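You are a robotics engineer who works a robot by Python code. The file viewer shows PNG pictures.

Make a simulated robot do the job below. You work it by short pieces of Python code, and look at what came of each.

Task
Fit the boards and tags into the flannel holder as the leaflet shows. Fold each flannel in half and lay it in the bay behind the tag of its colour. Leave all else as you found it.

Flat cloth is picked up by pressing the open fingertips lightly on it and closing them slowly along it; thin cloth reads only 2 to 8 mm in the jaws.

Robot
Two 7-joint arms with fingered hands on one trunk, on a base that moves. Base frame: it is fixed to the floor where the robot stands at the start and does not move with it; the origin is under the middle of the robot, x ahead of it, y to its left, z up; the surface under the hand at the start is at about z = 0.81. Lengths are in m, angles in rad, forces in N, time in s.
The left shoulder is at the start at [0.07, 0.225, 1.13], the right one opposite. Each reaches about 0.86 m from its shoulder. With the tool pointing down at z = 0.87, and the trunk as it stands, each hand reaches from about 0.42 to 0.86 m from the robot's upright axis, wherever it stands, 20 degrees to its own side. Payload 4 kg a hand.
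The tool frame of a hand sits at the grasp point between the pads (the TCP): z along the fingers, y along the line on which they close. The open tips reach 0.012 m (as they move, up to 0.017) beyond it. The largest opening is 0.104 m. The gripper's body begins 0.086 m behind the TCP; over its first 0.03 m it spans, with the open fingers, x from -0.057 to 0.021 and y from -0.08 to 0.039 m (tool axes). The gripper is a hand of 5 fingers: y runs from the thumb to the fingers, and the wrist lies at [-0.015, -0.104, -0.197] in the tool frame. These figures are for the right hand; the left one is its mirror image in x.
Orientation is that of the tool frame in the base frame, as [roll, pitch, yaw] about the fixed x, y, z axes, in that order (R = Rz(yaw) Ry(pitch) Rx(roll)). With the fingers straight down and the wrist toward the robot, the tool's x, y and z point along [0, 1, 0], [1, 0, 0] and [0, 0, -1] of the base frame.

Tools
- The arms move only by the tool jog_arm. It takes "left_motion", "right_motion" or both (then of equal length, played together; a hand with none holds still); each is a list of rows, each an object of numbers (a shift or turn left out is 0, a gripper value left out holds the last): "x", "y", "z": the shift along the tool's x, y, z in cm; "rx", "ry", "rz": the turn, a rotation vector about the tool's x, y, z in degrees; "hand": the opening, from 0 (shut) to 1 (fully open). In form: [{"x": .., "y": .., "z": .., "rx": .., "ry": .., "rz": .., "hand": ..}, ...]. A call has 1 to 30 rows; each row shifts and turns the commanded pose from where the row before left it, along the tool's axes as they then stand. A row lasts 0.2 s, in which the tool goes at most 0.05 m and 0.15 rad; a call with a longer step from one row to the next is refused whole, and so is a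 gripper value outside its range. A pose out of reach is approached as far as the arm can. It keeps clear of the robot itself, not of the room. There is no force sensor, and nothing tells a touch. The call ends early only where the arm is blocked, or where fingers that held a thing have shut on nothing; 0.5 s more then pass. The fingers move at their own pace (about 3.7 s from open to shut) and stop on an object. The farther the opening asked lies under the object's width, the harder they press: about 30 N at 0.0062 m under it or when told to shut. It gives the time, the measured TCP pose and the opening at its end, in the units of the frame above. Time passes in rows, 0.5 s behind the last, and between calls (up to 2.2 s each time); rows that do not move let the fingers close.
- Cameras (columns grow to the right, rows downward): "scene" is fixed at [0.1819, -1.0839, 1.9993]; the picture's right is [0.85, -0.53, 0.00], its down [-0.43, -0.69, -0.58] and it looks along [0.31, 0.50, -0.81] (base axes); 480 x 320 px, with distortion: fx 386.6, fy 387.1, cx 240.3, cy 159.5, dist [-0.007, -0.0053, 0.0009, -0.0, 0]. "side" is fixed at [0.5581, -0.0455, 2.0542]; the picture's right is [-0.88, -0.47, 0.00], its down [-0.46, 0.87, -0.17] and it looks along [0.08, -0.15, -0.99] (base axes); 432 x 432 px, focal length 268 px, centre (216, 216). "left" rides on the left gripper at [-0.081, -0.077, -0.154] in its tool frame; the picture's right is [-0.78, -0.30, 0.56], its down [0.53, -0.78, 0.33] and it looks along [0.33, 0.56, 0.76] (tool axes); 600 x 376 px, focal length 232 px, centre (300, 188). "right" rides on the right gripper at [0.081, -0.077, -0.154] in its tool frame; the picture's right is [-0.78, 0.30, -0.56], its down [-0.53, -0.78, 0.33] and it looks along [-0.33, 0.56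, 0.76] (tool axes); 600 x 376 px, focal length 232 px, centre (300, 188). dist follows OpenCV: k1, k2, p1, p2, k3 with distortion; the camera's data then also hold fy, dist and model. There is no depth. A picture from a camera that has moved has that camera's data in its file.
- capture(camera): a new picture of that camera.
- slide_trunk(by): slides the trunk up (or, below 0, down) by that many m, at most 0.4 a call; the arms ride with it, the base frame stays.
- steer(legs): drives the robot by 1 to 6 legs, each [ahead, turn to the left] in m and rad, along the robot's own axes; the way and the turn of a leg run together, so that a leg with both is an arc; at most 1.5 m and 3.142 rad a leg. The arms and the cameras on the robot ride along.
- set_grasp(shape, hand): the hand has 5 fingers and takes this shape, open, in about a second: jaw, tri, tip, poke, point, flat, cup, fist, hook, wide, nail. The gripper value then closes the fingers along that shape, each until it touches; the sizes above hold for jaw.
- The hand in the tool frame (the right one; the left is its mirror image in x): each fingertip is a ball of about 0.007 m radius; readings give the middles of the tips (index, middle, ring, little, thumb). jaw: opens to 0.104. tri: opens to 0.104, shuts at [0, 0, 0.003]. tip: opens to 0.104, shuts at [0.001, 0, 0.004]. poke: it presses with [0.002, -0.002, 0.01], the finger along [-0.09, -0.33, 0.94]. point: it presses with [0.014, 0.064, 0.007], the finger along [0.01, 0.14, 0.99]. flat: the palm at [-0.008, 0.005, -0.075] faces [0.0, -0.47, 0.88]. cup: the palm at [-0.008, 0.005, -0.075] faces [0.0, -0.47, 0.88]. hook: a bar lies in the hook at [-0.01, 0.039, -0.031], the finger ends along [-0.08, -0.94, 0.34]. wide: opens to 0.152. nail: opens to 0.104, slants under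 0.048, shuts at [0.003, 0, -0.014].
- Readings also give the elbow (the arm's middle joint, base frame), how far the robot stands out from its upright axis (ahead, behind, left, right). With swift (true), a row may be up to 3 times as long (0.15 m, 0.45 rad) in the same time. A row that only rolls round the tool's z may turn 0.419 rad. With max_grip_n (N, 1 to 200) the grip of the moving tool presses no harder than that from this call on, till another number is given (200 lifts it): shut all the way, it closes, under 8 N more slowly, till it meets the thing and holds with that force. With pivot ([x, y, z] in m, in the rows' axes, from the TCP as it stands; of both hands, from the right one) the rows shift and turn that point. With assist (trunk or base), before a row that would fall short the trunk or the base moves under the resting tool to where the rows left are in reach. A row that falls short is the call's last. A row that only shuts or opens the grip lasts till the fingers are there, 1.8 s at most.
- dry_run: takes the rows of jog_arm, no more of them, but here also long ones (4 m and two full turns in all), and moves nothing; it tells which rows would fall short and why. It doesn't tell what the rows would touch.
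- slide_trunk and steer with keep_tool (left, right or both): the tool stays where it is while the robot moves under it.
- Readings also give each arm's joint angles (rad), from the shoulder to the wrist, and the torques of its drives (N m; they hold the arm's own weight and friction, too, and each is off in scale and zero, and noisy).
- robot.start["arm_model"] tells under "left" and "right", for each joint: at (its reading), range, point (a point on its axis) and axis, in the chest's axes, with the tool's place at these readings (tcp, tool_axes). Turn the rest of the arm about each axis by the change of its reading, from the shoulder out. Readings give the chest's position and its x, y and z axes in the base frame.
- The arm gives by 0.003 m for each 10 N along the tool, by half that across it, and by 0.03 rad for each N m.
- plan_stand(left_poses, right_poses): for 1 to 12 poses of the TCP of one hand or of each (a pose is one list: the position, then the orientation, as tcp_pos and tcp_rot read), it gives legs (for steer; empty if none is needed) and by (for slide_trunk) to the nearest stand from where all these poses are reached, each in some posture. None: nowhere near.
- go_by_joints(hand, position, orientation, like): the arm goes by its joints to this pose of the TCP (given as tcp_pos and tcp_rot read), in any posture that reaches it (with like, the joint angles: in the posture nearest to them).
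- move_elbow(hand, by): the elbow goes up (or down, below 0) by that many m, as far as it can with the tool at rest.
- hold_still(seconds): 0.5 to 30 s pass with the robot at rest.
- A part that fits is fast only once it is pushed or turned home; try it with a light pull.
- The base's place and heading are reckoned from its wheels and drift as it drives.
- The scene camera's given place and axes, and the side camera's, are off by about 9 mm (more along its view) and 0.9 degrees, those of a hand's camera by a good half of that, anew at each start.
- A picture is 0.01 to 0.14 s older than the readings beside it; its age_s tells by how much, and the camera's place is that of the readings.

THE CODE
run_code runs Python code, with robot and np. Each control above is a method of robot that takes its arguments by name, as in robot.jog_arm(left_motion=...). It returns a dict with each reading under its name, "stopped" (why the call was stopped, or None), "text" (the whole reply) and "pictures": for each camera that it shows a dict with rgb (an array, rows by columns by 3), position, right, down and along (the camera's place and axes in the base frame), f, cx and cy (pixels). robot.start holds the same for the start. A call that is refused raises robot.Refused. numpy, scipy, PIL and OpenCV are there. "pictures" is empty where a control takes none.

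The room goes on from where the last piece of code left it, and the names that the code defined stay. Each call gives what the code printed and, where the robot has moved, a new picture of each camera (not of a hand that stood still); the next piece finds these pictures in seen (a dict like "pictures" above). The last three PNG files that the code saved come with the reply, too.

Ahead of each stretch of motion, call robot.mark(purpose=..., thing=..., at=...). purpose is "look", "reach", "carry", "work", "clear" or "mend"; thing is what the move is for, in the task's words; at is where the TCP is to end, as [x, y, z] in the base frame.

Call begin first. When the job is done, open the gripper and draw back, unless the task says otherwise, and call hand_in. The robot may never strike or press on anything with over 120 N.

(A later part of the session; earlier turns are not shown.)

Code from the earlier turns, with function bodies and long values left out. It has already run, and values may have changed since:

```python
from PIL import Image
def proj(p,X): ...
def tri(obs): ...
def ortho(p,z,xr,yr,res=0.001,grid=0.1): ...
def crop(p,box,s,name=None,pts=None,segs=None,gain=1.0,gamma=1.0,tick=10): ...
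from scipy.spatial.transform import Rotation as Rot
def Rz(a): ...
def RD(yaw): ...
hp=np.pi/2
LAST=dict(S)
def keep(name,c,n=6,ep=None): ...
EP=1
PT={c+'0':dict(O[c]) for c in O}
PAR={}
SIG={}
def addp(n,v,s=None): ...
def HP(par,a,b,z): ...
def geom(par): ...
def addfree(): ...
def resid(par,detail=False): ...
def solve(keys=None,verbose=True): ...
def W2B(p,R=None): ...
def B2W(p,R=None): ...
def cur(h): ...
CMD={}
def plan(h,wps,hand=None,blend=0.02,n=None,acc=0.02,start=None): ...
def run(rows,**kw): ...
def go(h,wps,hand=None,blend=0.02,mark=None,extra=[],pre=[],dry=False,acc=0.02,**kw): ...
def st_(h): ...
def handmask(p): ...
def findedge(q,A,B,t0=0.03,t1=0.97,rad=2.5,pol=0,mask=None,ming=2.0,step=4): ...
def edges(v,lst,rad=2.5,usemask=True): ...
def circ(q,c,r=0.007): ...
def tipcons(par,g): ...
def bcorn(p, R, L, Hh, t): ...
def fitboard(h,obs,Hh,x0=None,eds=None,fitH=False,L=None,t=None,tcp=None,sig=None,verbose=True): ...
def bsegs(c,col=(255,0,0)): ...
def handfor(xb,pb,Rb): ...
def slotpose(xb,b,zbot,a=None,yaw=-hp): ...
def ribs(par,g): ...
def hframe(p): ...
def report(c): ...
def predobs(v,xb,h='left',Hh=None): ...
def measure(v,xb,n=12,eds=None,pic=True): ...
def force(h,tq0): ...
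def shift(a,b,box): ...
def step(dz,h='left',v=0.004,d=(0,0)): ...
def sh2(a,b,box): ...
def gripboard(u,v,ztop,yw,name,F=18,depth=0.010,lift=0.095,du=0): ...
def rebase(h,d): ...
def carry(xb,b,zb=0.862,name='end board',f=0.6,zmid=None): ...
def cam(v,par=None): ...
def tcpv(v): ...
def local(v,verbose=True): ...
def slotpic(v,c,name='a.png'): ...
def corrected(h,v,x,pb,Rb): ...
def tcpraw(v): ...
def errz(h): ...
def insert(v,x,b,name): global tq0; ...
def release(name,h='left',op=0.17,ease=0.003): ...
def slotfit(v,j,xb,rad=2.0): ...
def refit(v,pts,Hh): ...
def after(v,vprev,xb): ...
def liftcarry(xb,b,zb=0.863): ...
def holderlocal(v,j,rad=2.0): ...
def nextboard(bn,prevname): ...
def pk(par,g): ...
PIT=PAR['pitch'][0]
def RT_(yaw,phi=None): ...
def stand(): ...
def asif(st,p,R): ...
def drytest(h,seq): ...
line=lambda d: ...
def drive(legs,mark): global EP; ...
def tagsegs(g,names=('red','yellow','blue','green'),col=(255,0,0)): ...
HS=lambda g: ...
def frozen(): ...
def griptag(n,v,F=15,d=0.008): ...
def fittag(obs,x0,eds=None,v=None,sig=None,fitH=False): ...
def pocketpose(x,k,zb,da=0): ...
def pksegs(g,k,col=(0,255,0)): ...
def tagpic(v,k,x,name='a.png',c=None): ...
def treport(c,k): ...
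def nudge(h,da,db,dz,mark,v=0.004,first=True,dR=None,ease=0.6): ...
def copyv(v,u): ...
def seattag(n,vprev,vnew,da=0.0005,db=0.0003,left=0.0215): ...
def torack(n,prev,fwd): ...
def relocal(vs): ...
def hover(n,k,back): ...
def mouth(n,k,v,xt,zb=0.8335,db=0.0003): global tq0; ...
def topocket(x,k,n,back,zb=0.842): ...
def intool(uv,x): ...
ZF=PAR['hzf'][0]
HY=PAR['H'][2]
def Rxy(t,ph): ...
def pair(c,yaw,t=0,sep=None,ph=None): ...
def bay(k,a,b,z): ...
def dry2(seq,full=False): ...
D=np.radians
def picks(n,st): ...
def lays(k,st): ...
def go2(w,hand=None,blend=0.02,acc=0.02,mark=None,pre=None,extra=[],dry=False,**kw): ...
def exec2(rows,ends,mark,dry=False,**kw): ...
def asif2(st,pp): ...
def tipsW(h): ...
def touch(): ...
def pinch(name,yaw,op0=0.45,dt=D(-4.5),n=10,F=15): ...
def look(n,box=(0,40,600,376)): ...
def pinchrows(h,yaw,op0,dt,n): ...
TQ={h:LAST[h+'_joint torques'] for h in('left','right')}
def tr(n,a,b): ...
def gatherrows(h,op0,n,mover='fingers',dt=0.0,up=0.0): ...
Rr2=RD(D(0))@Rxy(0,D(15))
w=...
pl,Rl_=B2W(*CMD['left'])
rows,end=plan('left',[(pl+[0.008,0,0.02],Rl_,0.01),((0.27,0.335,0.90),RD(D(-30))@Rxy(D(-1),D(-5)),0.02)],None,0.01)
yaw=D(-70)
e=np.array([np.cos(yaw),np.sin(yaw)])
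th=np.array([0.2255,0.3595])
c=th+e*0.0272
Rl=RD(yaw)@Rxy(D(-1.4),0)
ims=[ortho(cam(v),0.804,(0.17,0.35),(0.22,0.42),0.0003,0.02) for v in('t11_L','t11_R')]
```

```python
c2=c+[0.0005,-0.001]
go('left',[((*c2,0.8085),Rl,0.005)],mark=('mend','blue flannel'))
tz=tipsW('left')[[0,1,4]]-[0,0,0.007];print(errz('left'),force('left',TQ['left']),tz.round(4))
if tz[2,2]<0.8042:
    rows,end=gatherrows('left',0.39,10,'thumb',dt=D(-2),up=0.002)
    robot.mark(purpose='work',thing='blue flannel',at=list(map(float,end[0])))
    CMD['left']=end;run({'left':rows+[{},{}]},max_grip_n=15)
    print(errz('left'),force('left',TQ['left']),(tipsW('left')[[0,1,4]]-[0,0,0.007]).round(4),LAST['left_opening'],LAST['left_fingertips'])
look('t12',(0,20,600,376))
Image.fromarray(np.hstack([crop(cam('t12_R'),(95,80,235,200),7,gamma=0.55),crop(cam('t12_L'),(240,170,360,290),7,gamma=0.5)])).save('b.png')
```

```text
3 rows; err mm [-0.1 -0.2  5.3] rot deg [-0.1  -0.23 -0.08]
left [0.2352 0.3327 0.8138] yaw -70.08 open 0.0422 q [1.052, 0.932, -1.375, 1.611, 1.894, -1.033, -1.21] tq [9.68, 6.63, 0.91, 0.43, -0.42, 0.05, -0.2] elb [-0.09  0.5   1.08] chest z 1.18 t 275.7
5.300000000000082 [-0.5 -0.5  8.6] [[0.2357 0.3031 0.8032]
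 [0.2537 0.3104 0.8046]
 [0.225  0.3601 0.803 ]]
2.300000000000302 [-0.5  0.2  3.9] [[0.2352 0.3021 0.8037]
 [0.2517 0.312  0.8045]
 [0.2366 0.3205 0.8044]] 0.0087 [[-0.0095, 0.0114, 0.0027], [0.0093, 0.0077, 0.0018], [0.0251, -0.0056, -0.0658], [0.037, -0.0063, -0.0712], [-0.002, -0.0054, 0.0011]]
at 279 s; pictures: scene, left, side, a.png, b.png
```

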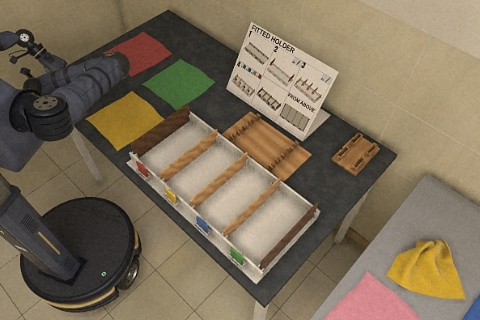

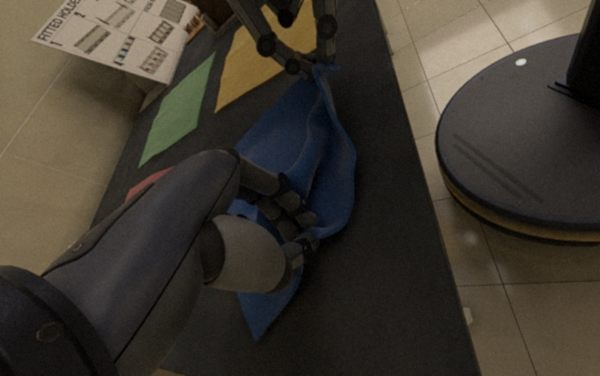

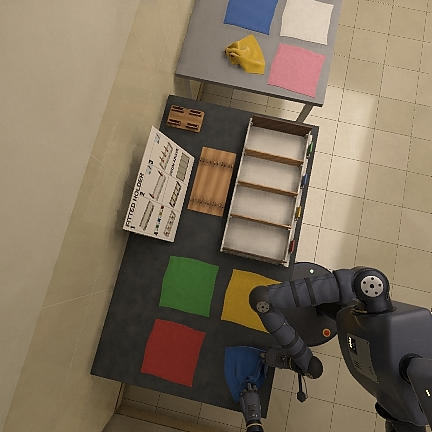

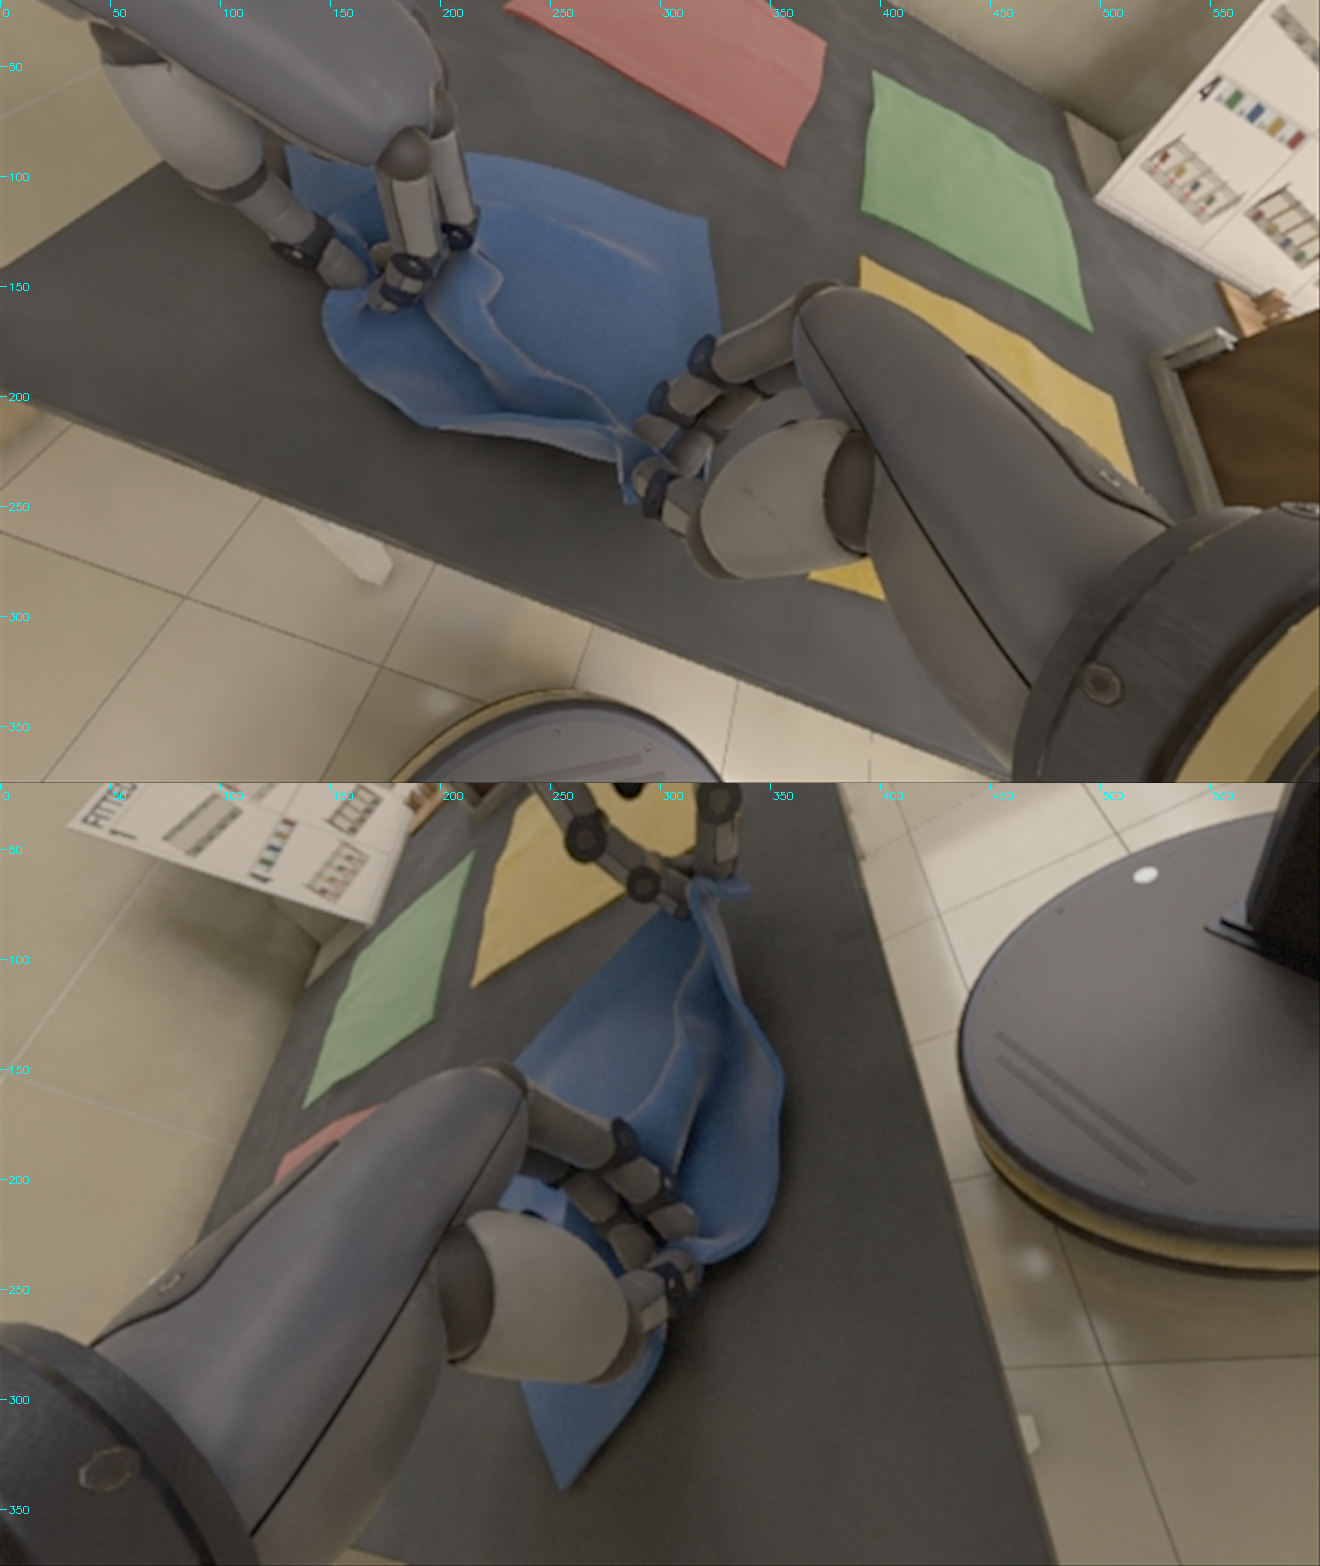

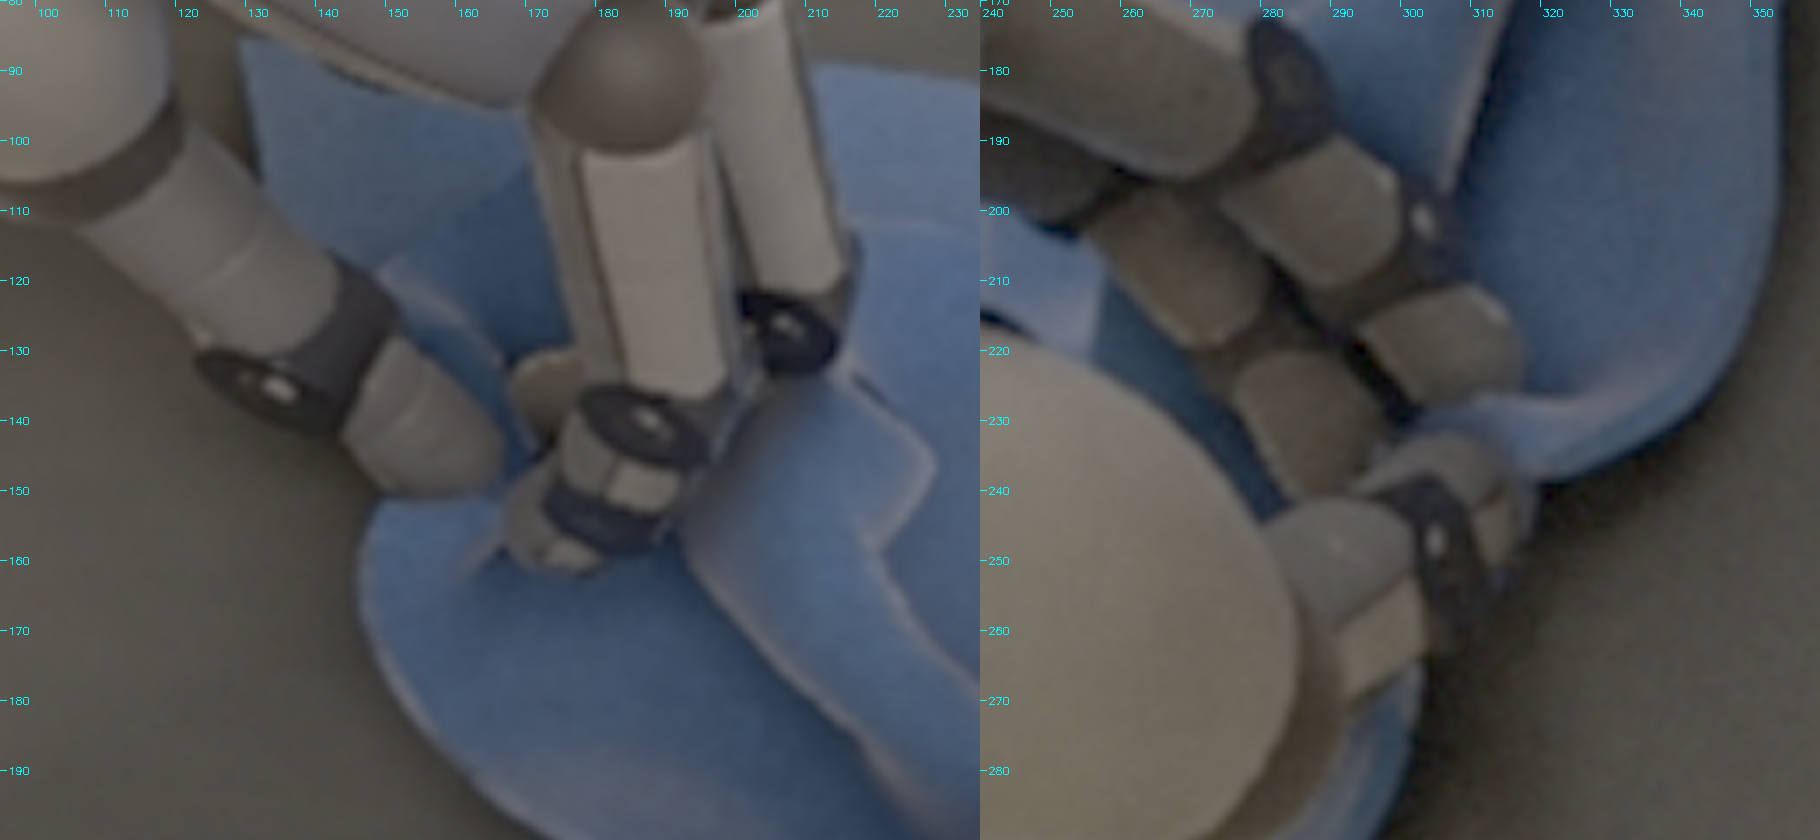

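```python
T1=pair([0.245,0.245,0.90],D(2),sep=0.152);T2=pair([0.30,0.245,1.06],D(-6),sep=0.155)
pl,Rl=B2W(*CMD['left']);pr,Rr=B2W(*CMD['right'])
w=dict(left=[(np.r_[pl[:2],0.84],Rl,0.008),(T1['left'][0],RD(D(-35))@Rxy(0,D(-12)),0.02),(*T2['left'],0.025)],right=[(pr+[0.003,0,0.01],Rr,0.003),(T1['right'][0],T1['right'][1],0.008),(*T2['right'],0.025)])
n=22;P={h:plan(h,w[h],None,0.01,n=n,acc=0.008) for h in w}
def pathpts(h,rows):
    p,R=CMD[h];out=[]
    for r_ in rows:
        p=p+R@np.array([r_.get(k,0) for k in 'xyz'])/100;R=R@Rot.from_rotvec(np.radians([r_.get(k,0) for k in('rx','ry','rz')])).as_matrix();out.append(B2W(p))
    return np.array(out)
A,B=pathpts('left',P['left'][0]),pathpts('right',P['right'][0]);print(np.linalg.norm(A-B,axis=1).round(3),(A-B)[:,2].round(3))
```

```text
[0.155 0.154 0.152 0.152 0.151 0.151 0.15  0.15  0.15  0.15  0.151 0.151 0.152 0.153 0.153 0.153 0.153 0.154 0.154 0.154 0.155 0.155] [-0.029 -0.023 -0.018 -0.014 -0.014 -0.013 -0.012 -0.012 -0.011 -0.01  -0.009 -0.009 -0.009 -0.016 -0.015 -0.013 -0.011 -0.009 -0.007 -0.004 -0.001  0.   ]
at 279 s; pictures: none, as the robot has not moved
```

```python
exec2({h:P[h][0] for h in P},{h:P[h][1] for h in P},('carry','blue flannel'))
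print(LAST['left_opening'],LAST['right_opening']);look('t13',(0,20,600,376))
```

```text
22 rows
left err mm [-0.8 -0.1 -0.5] rot [-0.22  0.04 -0.26]
left [0.3073 0.3219 1.0595] yaw -6.26 open 0.0057 q [1.538, 0.97, -1.333, 1.813, 1.665, -1.073, 0.408] tq [14.39, 2.39, 5.07, -0.2, 0.15, 0.69, -0.18] elb [-0.07  0.51  1.18] chest z 1.179 t 283.7
right err mm [1.5 0.2 0.7] rot [ 0.1  -0.09 -0.05]
right [0.2934 0.1682 1.0607] yaw -6.05 open 0.0082 q [1.836, 0.286, -1.595, 2.079, -1.993, 1.733, -0.754] tq [14.66, 0.0, 6.29, -2.25, -0.67, 0.33, -0.1] elb [ 0.35 -0.16  1.26] chest z 1.179 t 283.7
0.0057 0.0082
at 286 s; pictures: scene, right, left, side, a.png
```

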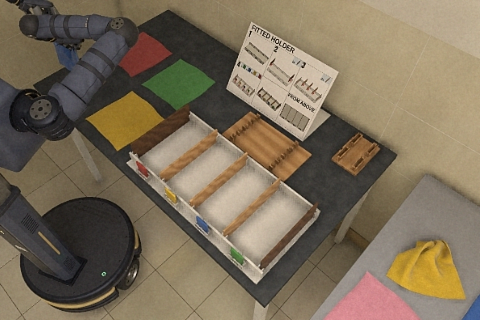

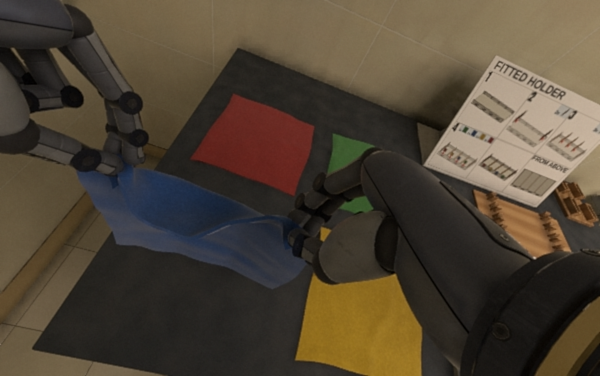

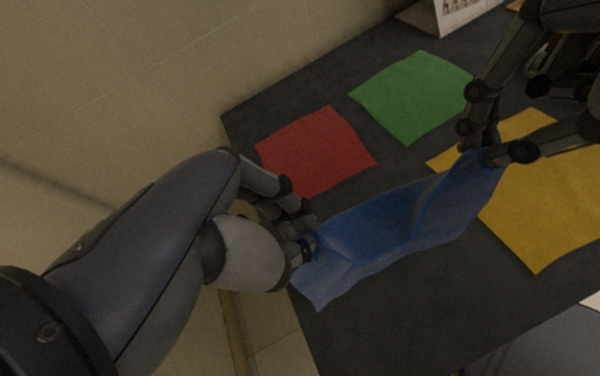

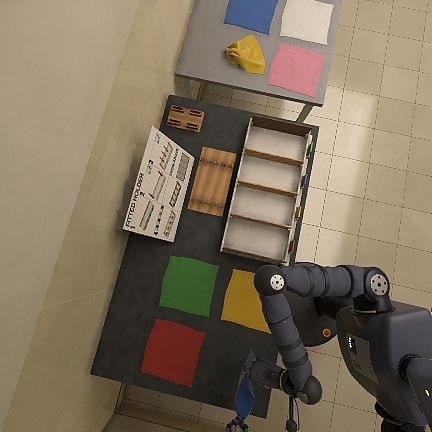

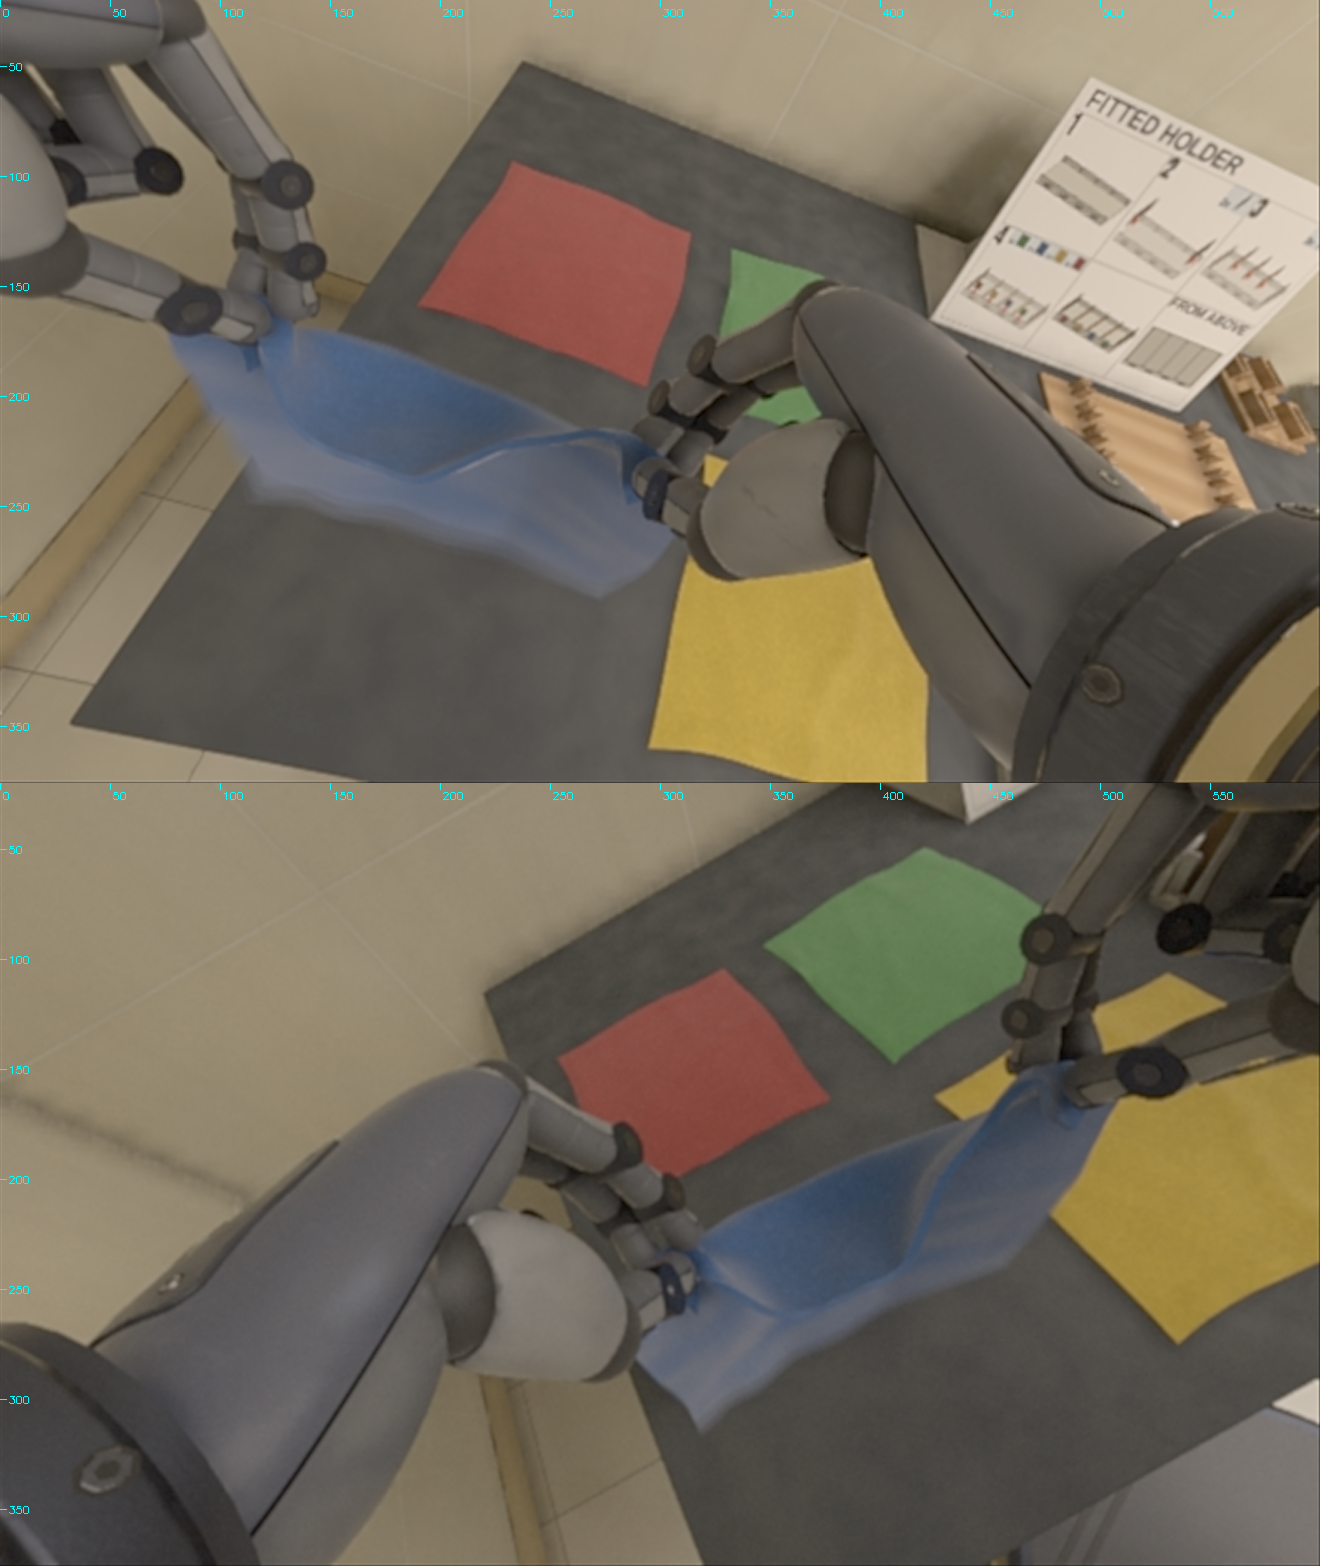

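```python
keep('t14_R','right',14);keep('t14_L','left',16)
Image.fromarray(np.vstack([crop(cam('t14_R'),(60,140,340,305),5,gamma=0.6),crop(cam('t14_L'),(260,130,540,320),5,gamma=0.5)])).save('a.png')
```

```text
at 286 s; pictures: a.png
```

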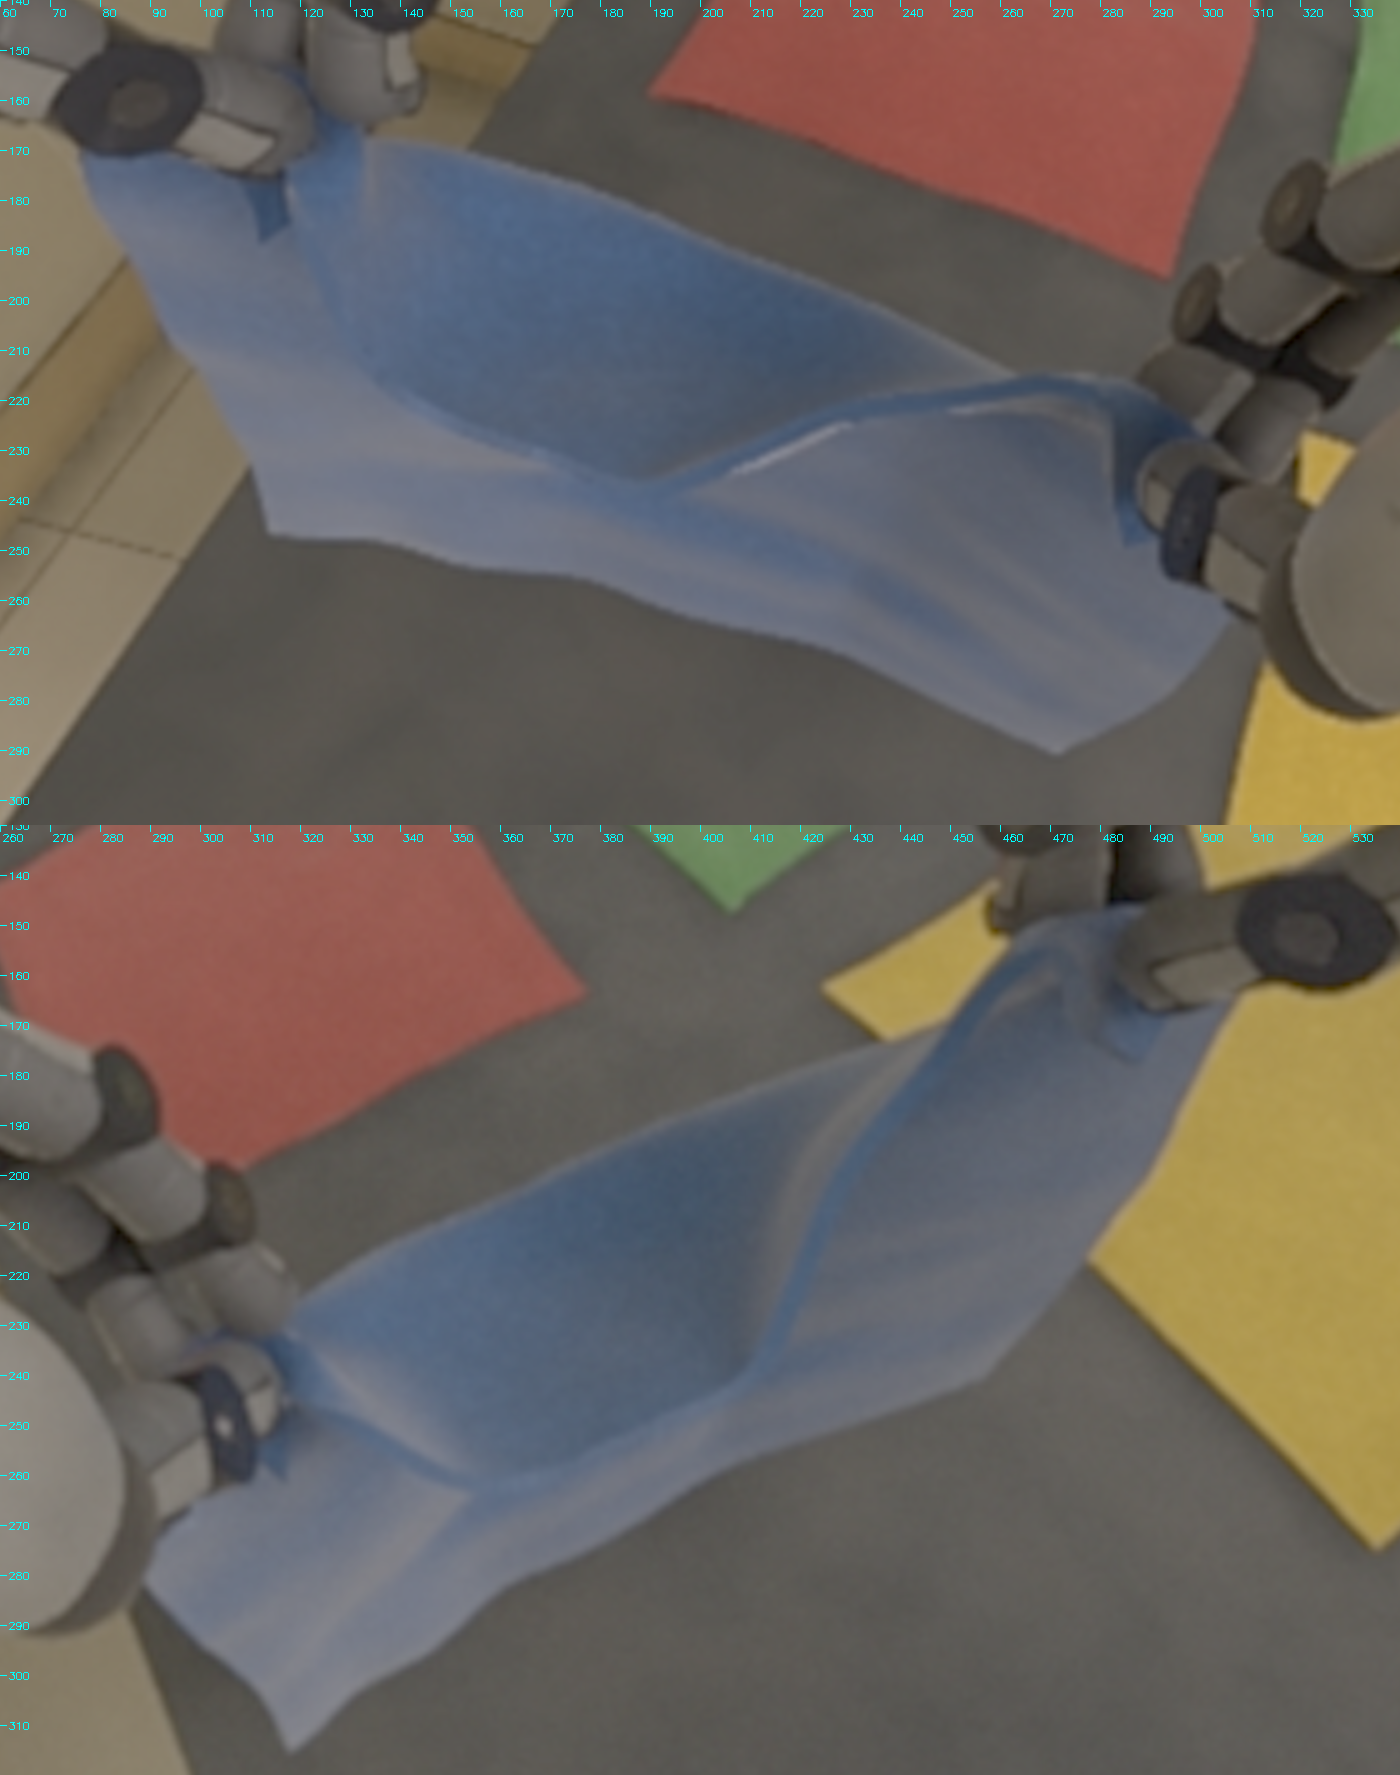

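```python
for k,(a,b) in dict(BL=((113.5,246.5),(318,315.5)),BR=((272,291),(457,240.5)),tipL=((112,188),(317,261)),tipR=((285,249),(488,178)),kink=((190,238),(410,241)),k2=((134,216),(354,263))).items(): print(k,tr('t14',a,b))
print(cur('left')[0],cur('right')[0]);print(tipsW('left')[[0,1,4]],tipsW('right')[[0,1,4]])
```

```text
BL (array([0.2782, 0.3717, 0.8679]), [array([-0.1,  0.1]), array([-0. , -0.1])])
BR (array([0.2791, 0.1459, 0.8469]), [array([-0.1,  0.2]), array([-0.1, -0.2])])
tipL (array([0.293 , 0.3215, 1.0371]), [array([ 0.2, -0.2]), array([0.1, 0.3])])
tipR (array([0.2839, 0.1743, 1.0416]), [array([-0.1,  0.1]), array([-0.1, -0.1])])
kink (array([0.2725, 0.2503, 1.0354]), [array([-0.,  0.]), array([-0., -0.])])
k2 (array([0.2777, 0.2962, 1.035 ]), [array([ 0.5, -0.8]), array([0.4, 0.8])])
[0.3073 0.3219 1.0595] [0.2934 0.1682 1.0607]
[[0.3136 0.3115 1.0598]
 [0.3159 0.3292 1.0543]
 [0.302  0.3222 1.0596]] [[0.3062 0.1753 1.059 ]
 [0.3043 0.1595 1.0542]
 [0.2897 0.1701 1.0618]]
at 286 s; pictures: none, as the robot has not moved
```

```python
def pairh(c,yaw,t=0,sep=None,ph=None,dz=0,dy=0):
    T=pair(c,yaw,t,sep,ph);y=RD(yaw)[:,1]
    return dict(left=(T['left'][0]+[0,0,dz/2]+y*dy/2,T['left'][1]),right=(T['right'][0]-[0,0,dz/2]-y*dy/2,T['right'][1]))
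def standfor(k,hd,x=0.55):
    s=stand();d=bay(k,-0.138,0,0)[:2]-s[:2];e=np.array([np.cos(hd),np.sin(hd)]);f=d@e-x
    return np.r_[s[:2]+f*e,hd],f
SL,f=standfor(2,D(-58));print(SL,f,Rz(-SL[2])[:2,:2]@(bay(2,-0.138,0,0)[:2]-SL[:2]))
G=dict(sep=0.17,dz=-0.015,ph=D(16))
print(dry2([(SL,pairh(bay(2,-0.138,b,z),HY-hp,**G)) for b,z in((0.0,1.14),(0.04,1.02),(-0.05,0.915),(0.035,0.835))]))
T=asif2(SL,pairh(bay(2,-0.138,0.0,1.14),HY-hp,**G))
r=go2({h:[(*T[h],0.02)] for h in T},acc=0.006,mark=('carry','blue flannel'))
print(LAST['left_opening'],LAST['right_opening'])
if r:
    s=stand();drive([[0,float(SL[2]-s[2])],[float(f),0]],('carry','blue flannel',bay(2,-0.138,0,1.14)))
    print(LAST['left_opening'],LAST['right_opening'])
```

```text
[-0.0137 -0.2135 -1.0123] 0.20346035458056155 [0.55  0.099]
every row is in reach
7 rows
left err mm [-0.6 -0.6  0.2] rot [ 0.01 -0.09  0.11]
left [0.3491 0.3591 1.1327] yaw -6.97 open 0.0057 q [1.658, 0.829, -1.271, 1.513, 1.744, -1.253, 0.251] tq [15.48, 2.34, 4.16, -0.29, 0.08, 0.71, -0.14] elb [-0.03  0.5   1.21] chest z 1.1795 t 288.0
right err mm [ 1.1 -0.1 -0.1] rot [ 0.2  -0.22  0.2 ]
right [0.3298 0.1909 1.1474] yaw -6.88 open 0.0082 q [2.007, 0.255, -1.548, 1.819, -1.822, 1.712, -0.988] tq [14.69, 0.34, 6.19, -3.5, -0.9, 0.15, -0.06] elb [ 0.33 -0.15  1.32] chest z 1.1795 t 288.0
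0.0057 0.0082
stand [-0.0196 -0.2121] -58.95 t 293.8
0.0055 0.0067
at 294 s; pictures: scene, right, left, side
```

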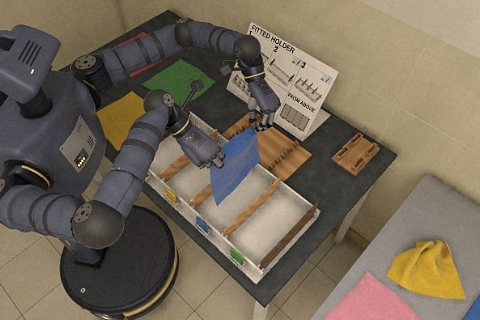

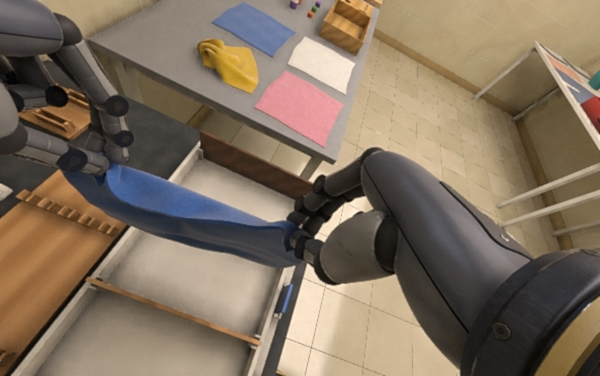

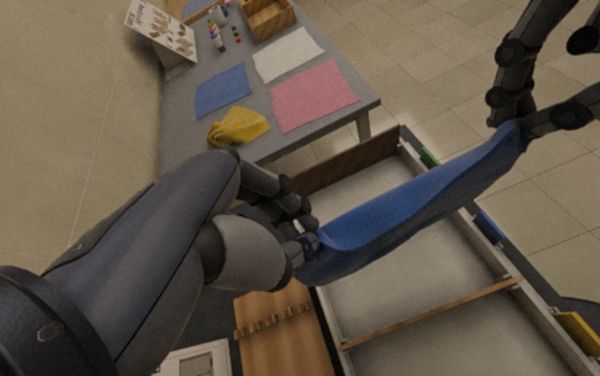

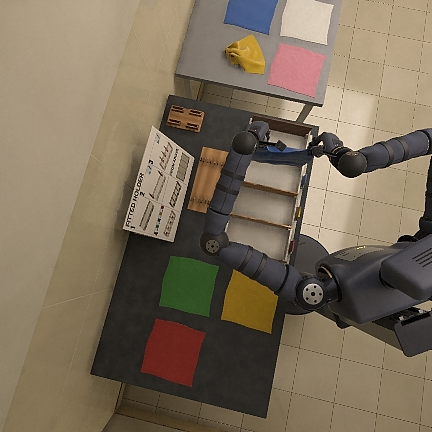

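```python
print({k:PAR[k] for k in('bL','bt','hD','hzw','hzf','bzl','bzd','hL','htw')})
if '_geom1' not in globals(): _geom1=geom
def geom(par):
    g=_geom1(par);L=par['bL'][0];Dd=par['hD'][0]
    for j in range(5):
        z=0.904 if j in(0,4) else 0.879
        g['dF%d'%j]=HP(par,-Dd/2+L/2,(2-j)*PIT,z);g['dN%d'%j]=HP(par,-Dd/2-L/2,(2-j)*PIT,z)
    return g
def holdersegs():
    g=geom(PAR);return [(g['dF%d'%j],g['dN%d'%j],(255,0,0)) for j in range(5)]+[(g[a],g[b],(0,255,255)) for a,b in(('hWiL','hWiR'),('hBL','hBR'))]
def pairviews(n,m=12):
    for s_,h in(('_R','right'),('_L','left')): keep(n+s_,h,m);addp('v_'+n+s_,np.zeros(6),[0.0007]*3+[0.002]*3)
def showH(n,bR=(60,110,340,376),bL=(280,110,560,376),sc=3.2,segs=True):
    sg=holdersegs() if segs else []
    Image.fromarray(np.hstack([crop(cam(n+'_R'),bR,sc,gamma=0.8,segs=sg,tick=20),crop(cam(n+'_L'),bL,sc,gamma=0.6,segs=sg,tick=20)])).save('a.png')
pairviews('bayB');showH('bayB');keep('sceneT','scene',8);crop(cam('sceneT'),(150,100,330,280),5,'b.png',gamma=0.8)
g=geom(PAR)
for v in('bayB_R','bayB_L'): print({k:proj(cam(v),g[k]).round(1).tolist() for k in g if k[:2] in('dF','dN') and int(k[2])>0})
```

```text
{'bL': array([0.2752]), 'bt': array([0.006]), 'hD': array([0.2798]), 'hzw': array([0.8505]), 'hzf': array([0.8101]), 'bzl': array([0.8783]), 'bzd': array([0.9025]), 'hL': array([0.6551]), 'htw': array([0.0082])}
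{'dF1': [-44.0, 431.9], 'dN1': [204.7, 495.2], 'dF2': [76.0, 282.9], 'dN2': [254.5, 345.0], 'dF3': [146.2, 195.6], 'dN3': [285.3, 252.4], 'dF4': [191.7, 130.6], 'dN4': [310.0, 184.3]}
{'dF1': [393.3, 520.2], 'dN1': [650.6, 436.6], 'dF2': [336.3, 356.0], 'dN2': [518.1, 281.4], 'dF3': [302.4, 258.2], 'dN3': [442.7, 193.2], 'dF4': [275.3, 188.1], 'dN4': [394.1, 128.2]}
at 296 s; pictures: a.png, b.png
```

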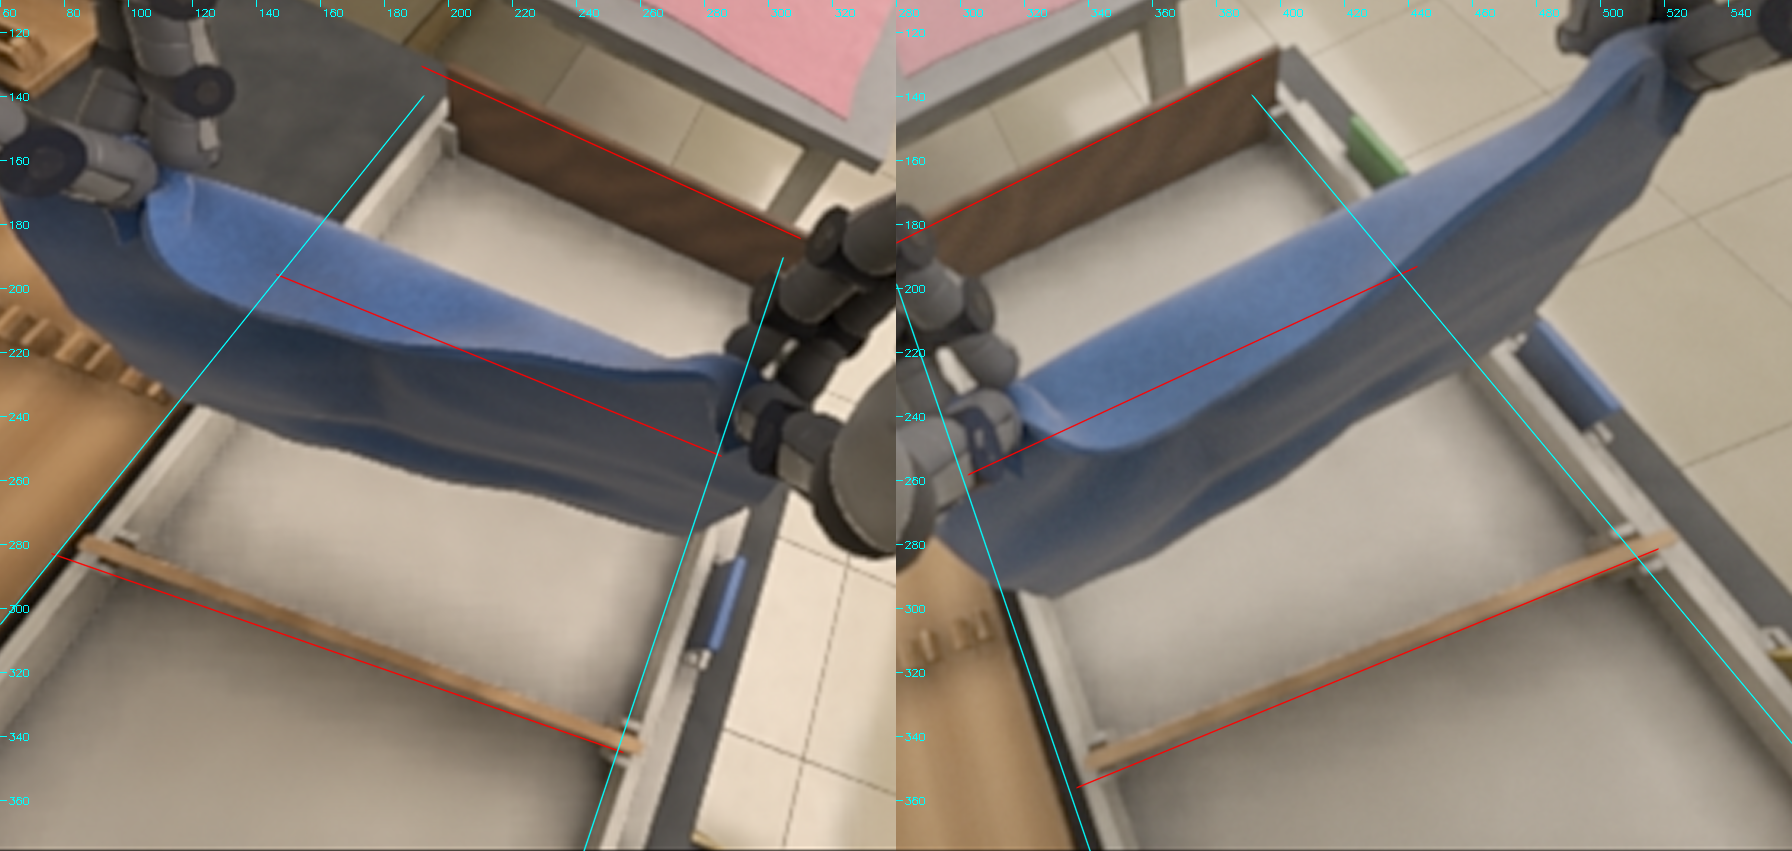

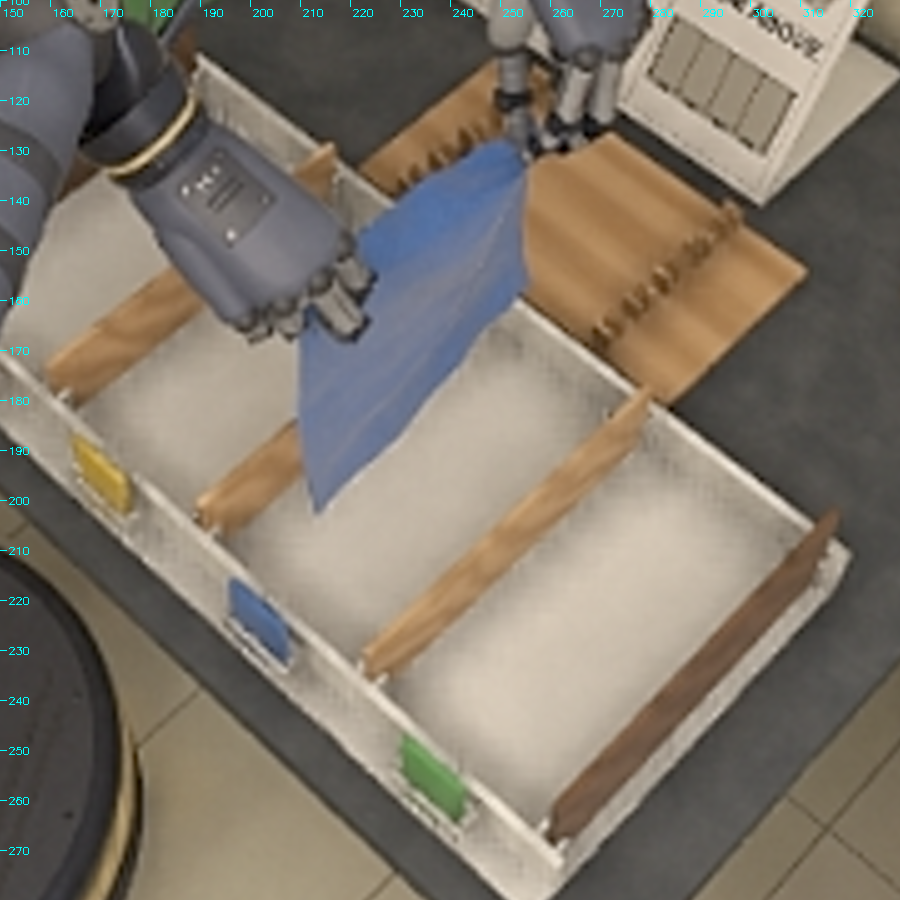

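```python
PT['bayB_R']=dict(dF2=(85,279.5),dN2=(260.5,344),dF4=(199.5,130.5));PT['bayB_L']=dict(dF2=(340.5,349),dN2=(523.5,278),dN4=(399.5,124.5))
SIG['e%d'%EP][:]=[0.02,0.02,0.03];relocal(['bayB_R','bayB_L'])
def inbay(p,k):
    d=Rz(-HY)@(np.array(p)-bay(k,0,0,0));return np.array([d[0],d[1],d[2]-ZF]).round(4)
for h in('left','right'): print(h,inbay(cur(h)[0],2))
for nme,obs in dict(BL=[('bayB_L',(330,297)),('sceneT',(255.5,158))],BR=[('bayB_R',(274,277)),('sceneT',(213,203))],BL2=[('bayB_L',(330,297)),('bayB_R',(113,233))],BR2=[('bayB_L',(479,211)),('bayB_R',(274,277))]).items():
    X,res=tri([(cam(v),np.array(uv,float)) for v,uv in obs]);print(nme,inbay(X,2),res)
print(inbay(tr('bayB',(97,186),(319,259))[0],2),inbay(tr('bayB',(285,251),(524,151))[0],2),inbay(tr('bayB',(180,218),(420,207))[0],2))
```

```text
e [ 0.031  -0.0015 -0.0227] [('bayB_R', array([-0.2,  0.4, -0.4,  0.8,  1. ,  0.2]), {}), ('bayB_L', array([ 0.2, -0.4,  0. , -0.8, -0.6,  0.3]), {})]
left [-0.0563  0.0007  0.3227]
right [-0.2259 -0.0015  0.3379]
BL [-0.0251  0.015   0.1205] [array([0.5, 0.1]), array([ 0.2, -0.1])]
BR [-0.2511 -0.0099  0.1346] [array([-0.1, -0.2]), array([-0.1,  0. ])]
BL2 [-0.0322  0.0211  0.1636] [array([0. , 0.1]), array([ 0. , -0.1])]
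BR2 [-0.2461 -0.003   0.1655] [array([0., 0.]), array([ 0., -0.])]
[-0.0589  0.0126  0.2996] [-0.2214  0.0077  0.3196] [-0.1382  0.0197  0.3343]
at 296 s; pictures: none, as the robot has not moved
```

```python
CMD.clear()
def layp(k,a,b,z,dyaw=0,t=0,**g): return pairh(bay(k,a,b,ZF+z),HY-hp+dyaw,t=t,**g)
G=dict(sep=0.17,dz=-0.004,ph=D(16))
Ts=[layp(2,-0.143,0.02,0.275,D(-3),**G),layp(2,-0.143,0.046,0.218,D(-5),**G)]
r=go2({h:[(*T[h],0.014) for T in Ts] for h in('left','right')},blend=0.02,acc=0.003,mark=('carry','blue flannel'))
print(LAST['left_opening'],LAST['right_opening'])
def show3(n,bS,bR=(40,120,340,376),bL=(260,110,560,376)):
    keep(n+'_S','scene',10);keep(n+'_R','right',10);keep(n+'_L','left',12)
    a=crop(cam(n+'_R'),bR,3,gamma=0.8,tick=20);b=crop(cam(n+'_L'),bL,3,gamma=0.6,tick=20);m=min(len(a),len(b))
    Image.fromarray(np.hstack([a[:m],b[:m]])).save('a.png');crop(cam(n+'_S'),bS,7,'b.png',gamma=0.8)
show3('l1',(175,125,295,245))
```

```text
12 rows
left err mm [ 0.5 -0.7 -1.1] rot [-0.2  -0.   -0.11]
left [ 0.4415 -0.5887  1.025 ] yaw -94.46 open 0.0055 q [1.428, 0.981, -1.292, 1.695, 1.719, -1.07, 0.119] tq [14.97, 3.87, 4.82, 0.54, 0.28, 0.5, -0.13] elb [ 0.54 -0.18  1.16] chest z 1.1826 t 298.8
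right err mm [ 0.6 -1.3 -0.9] rot [-0.09  0.02  0.21]
right [ 0.2721 -0.5763  1.0292] yaw -94.14 open 0.0063 q [1.847, 0.112, -1.702, 1.965, -1.953, 1.737, -0.597] tq [14.97, 1.35, 5.81, -1.84, -0.62, 0.39, -0.11] elb [-0.02 -0.67  1.27] chest z 1.1826 t 298.8
0.0055 0.0063
at 299 s; pictures: scene, right, left, side, a.png, b.png
```

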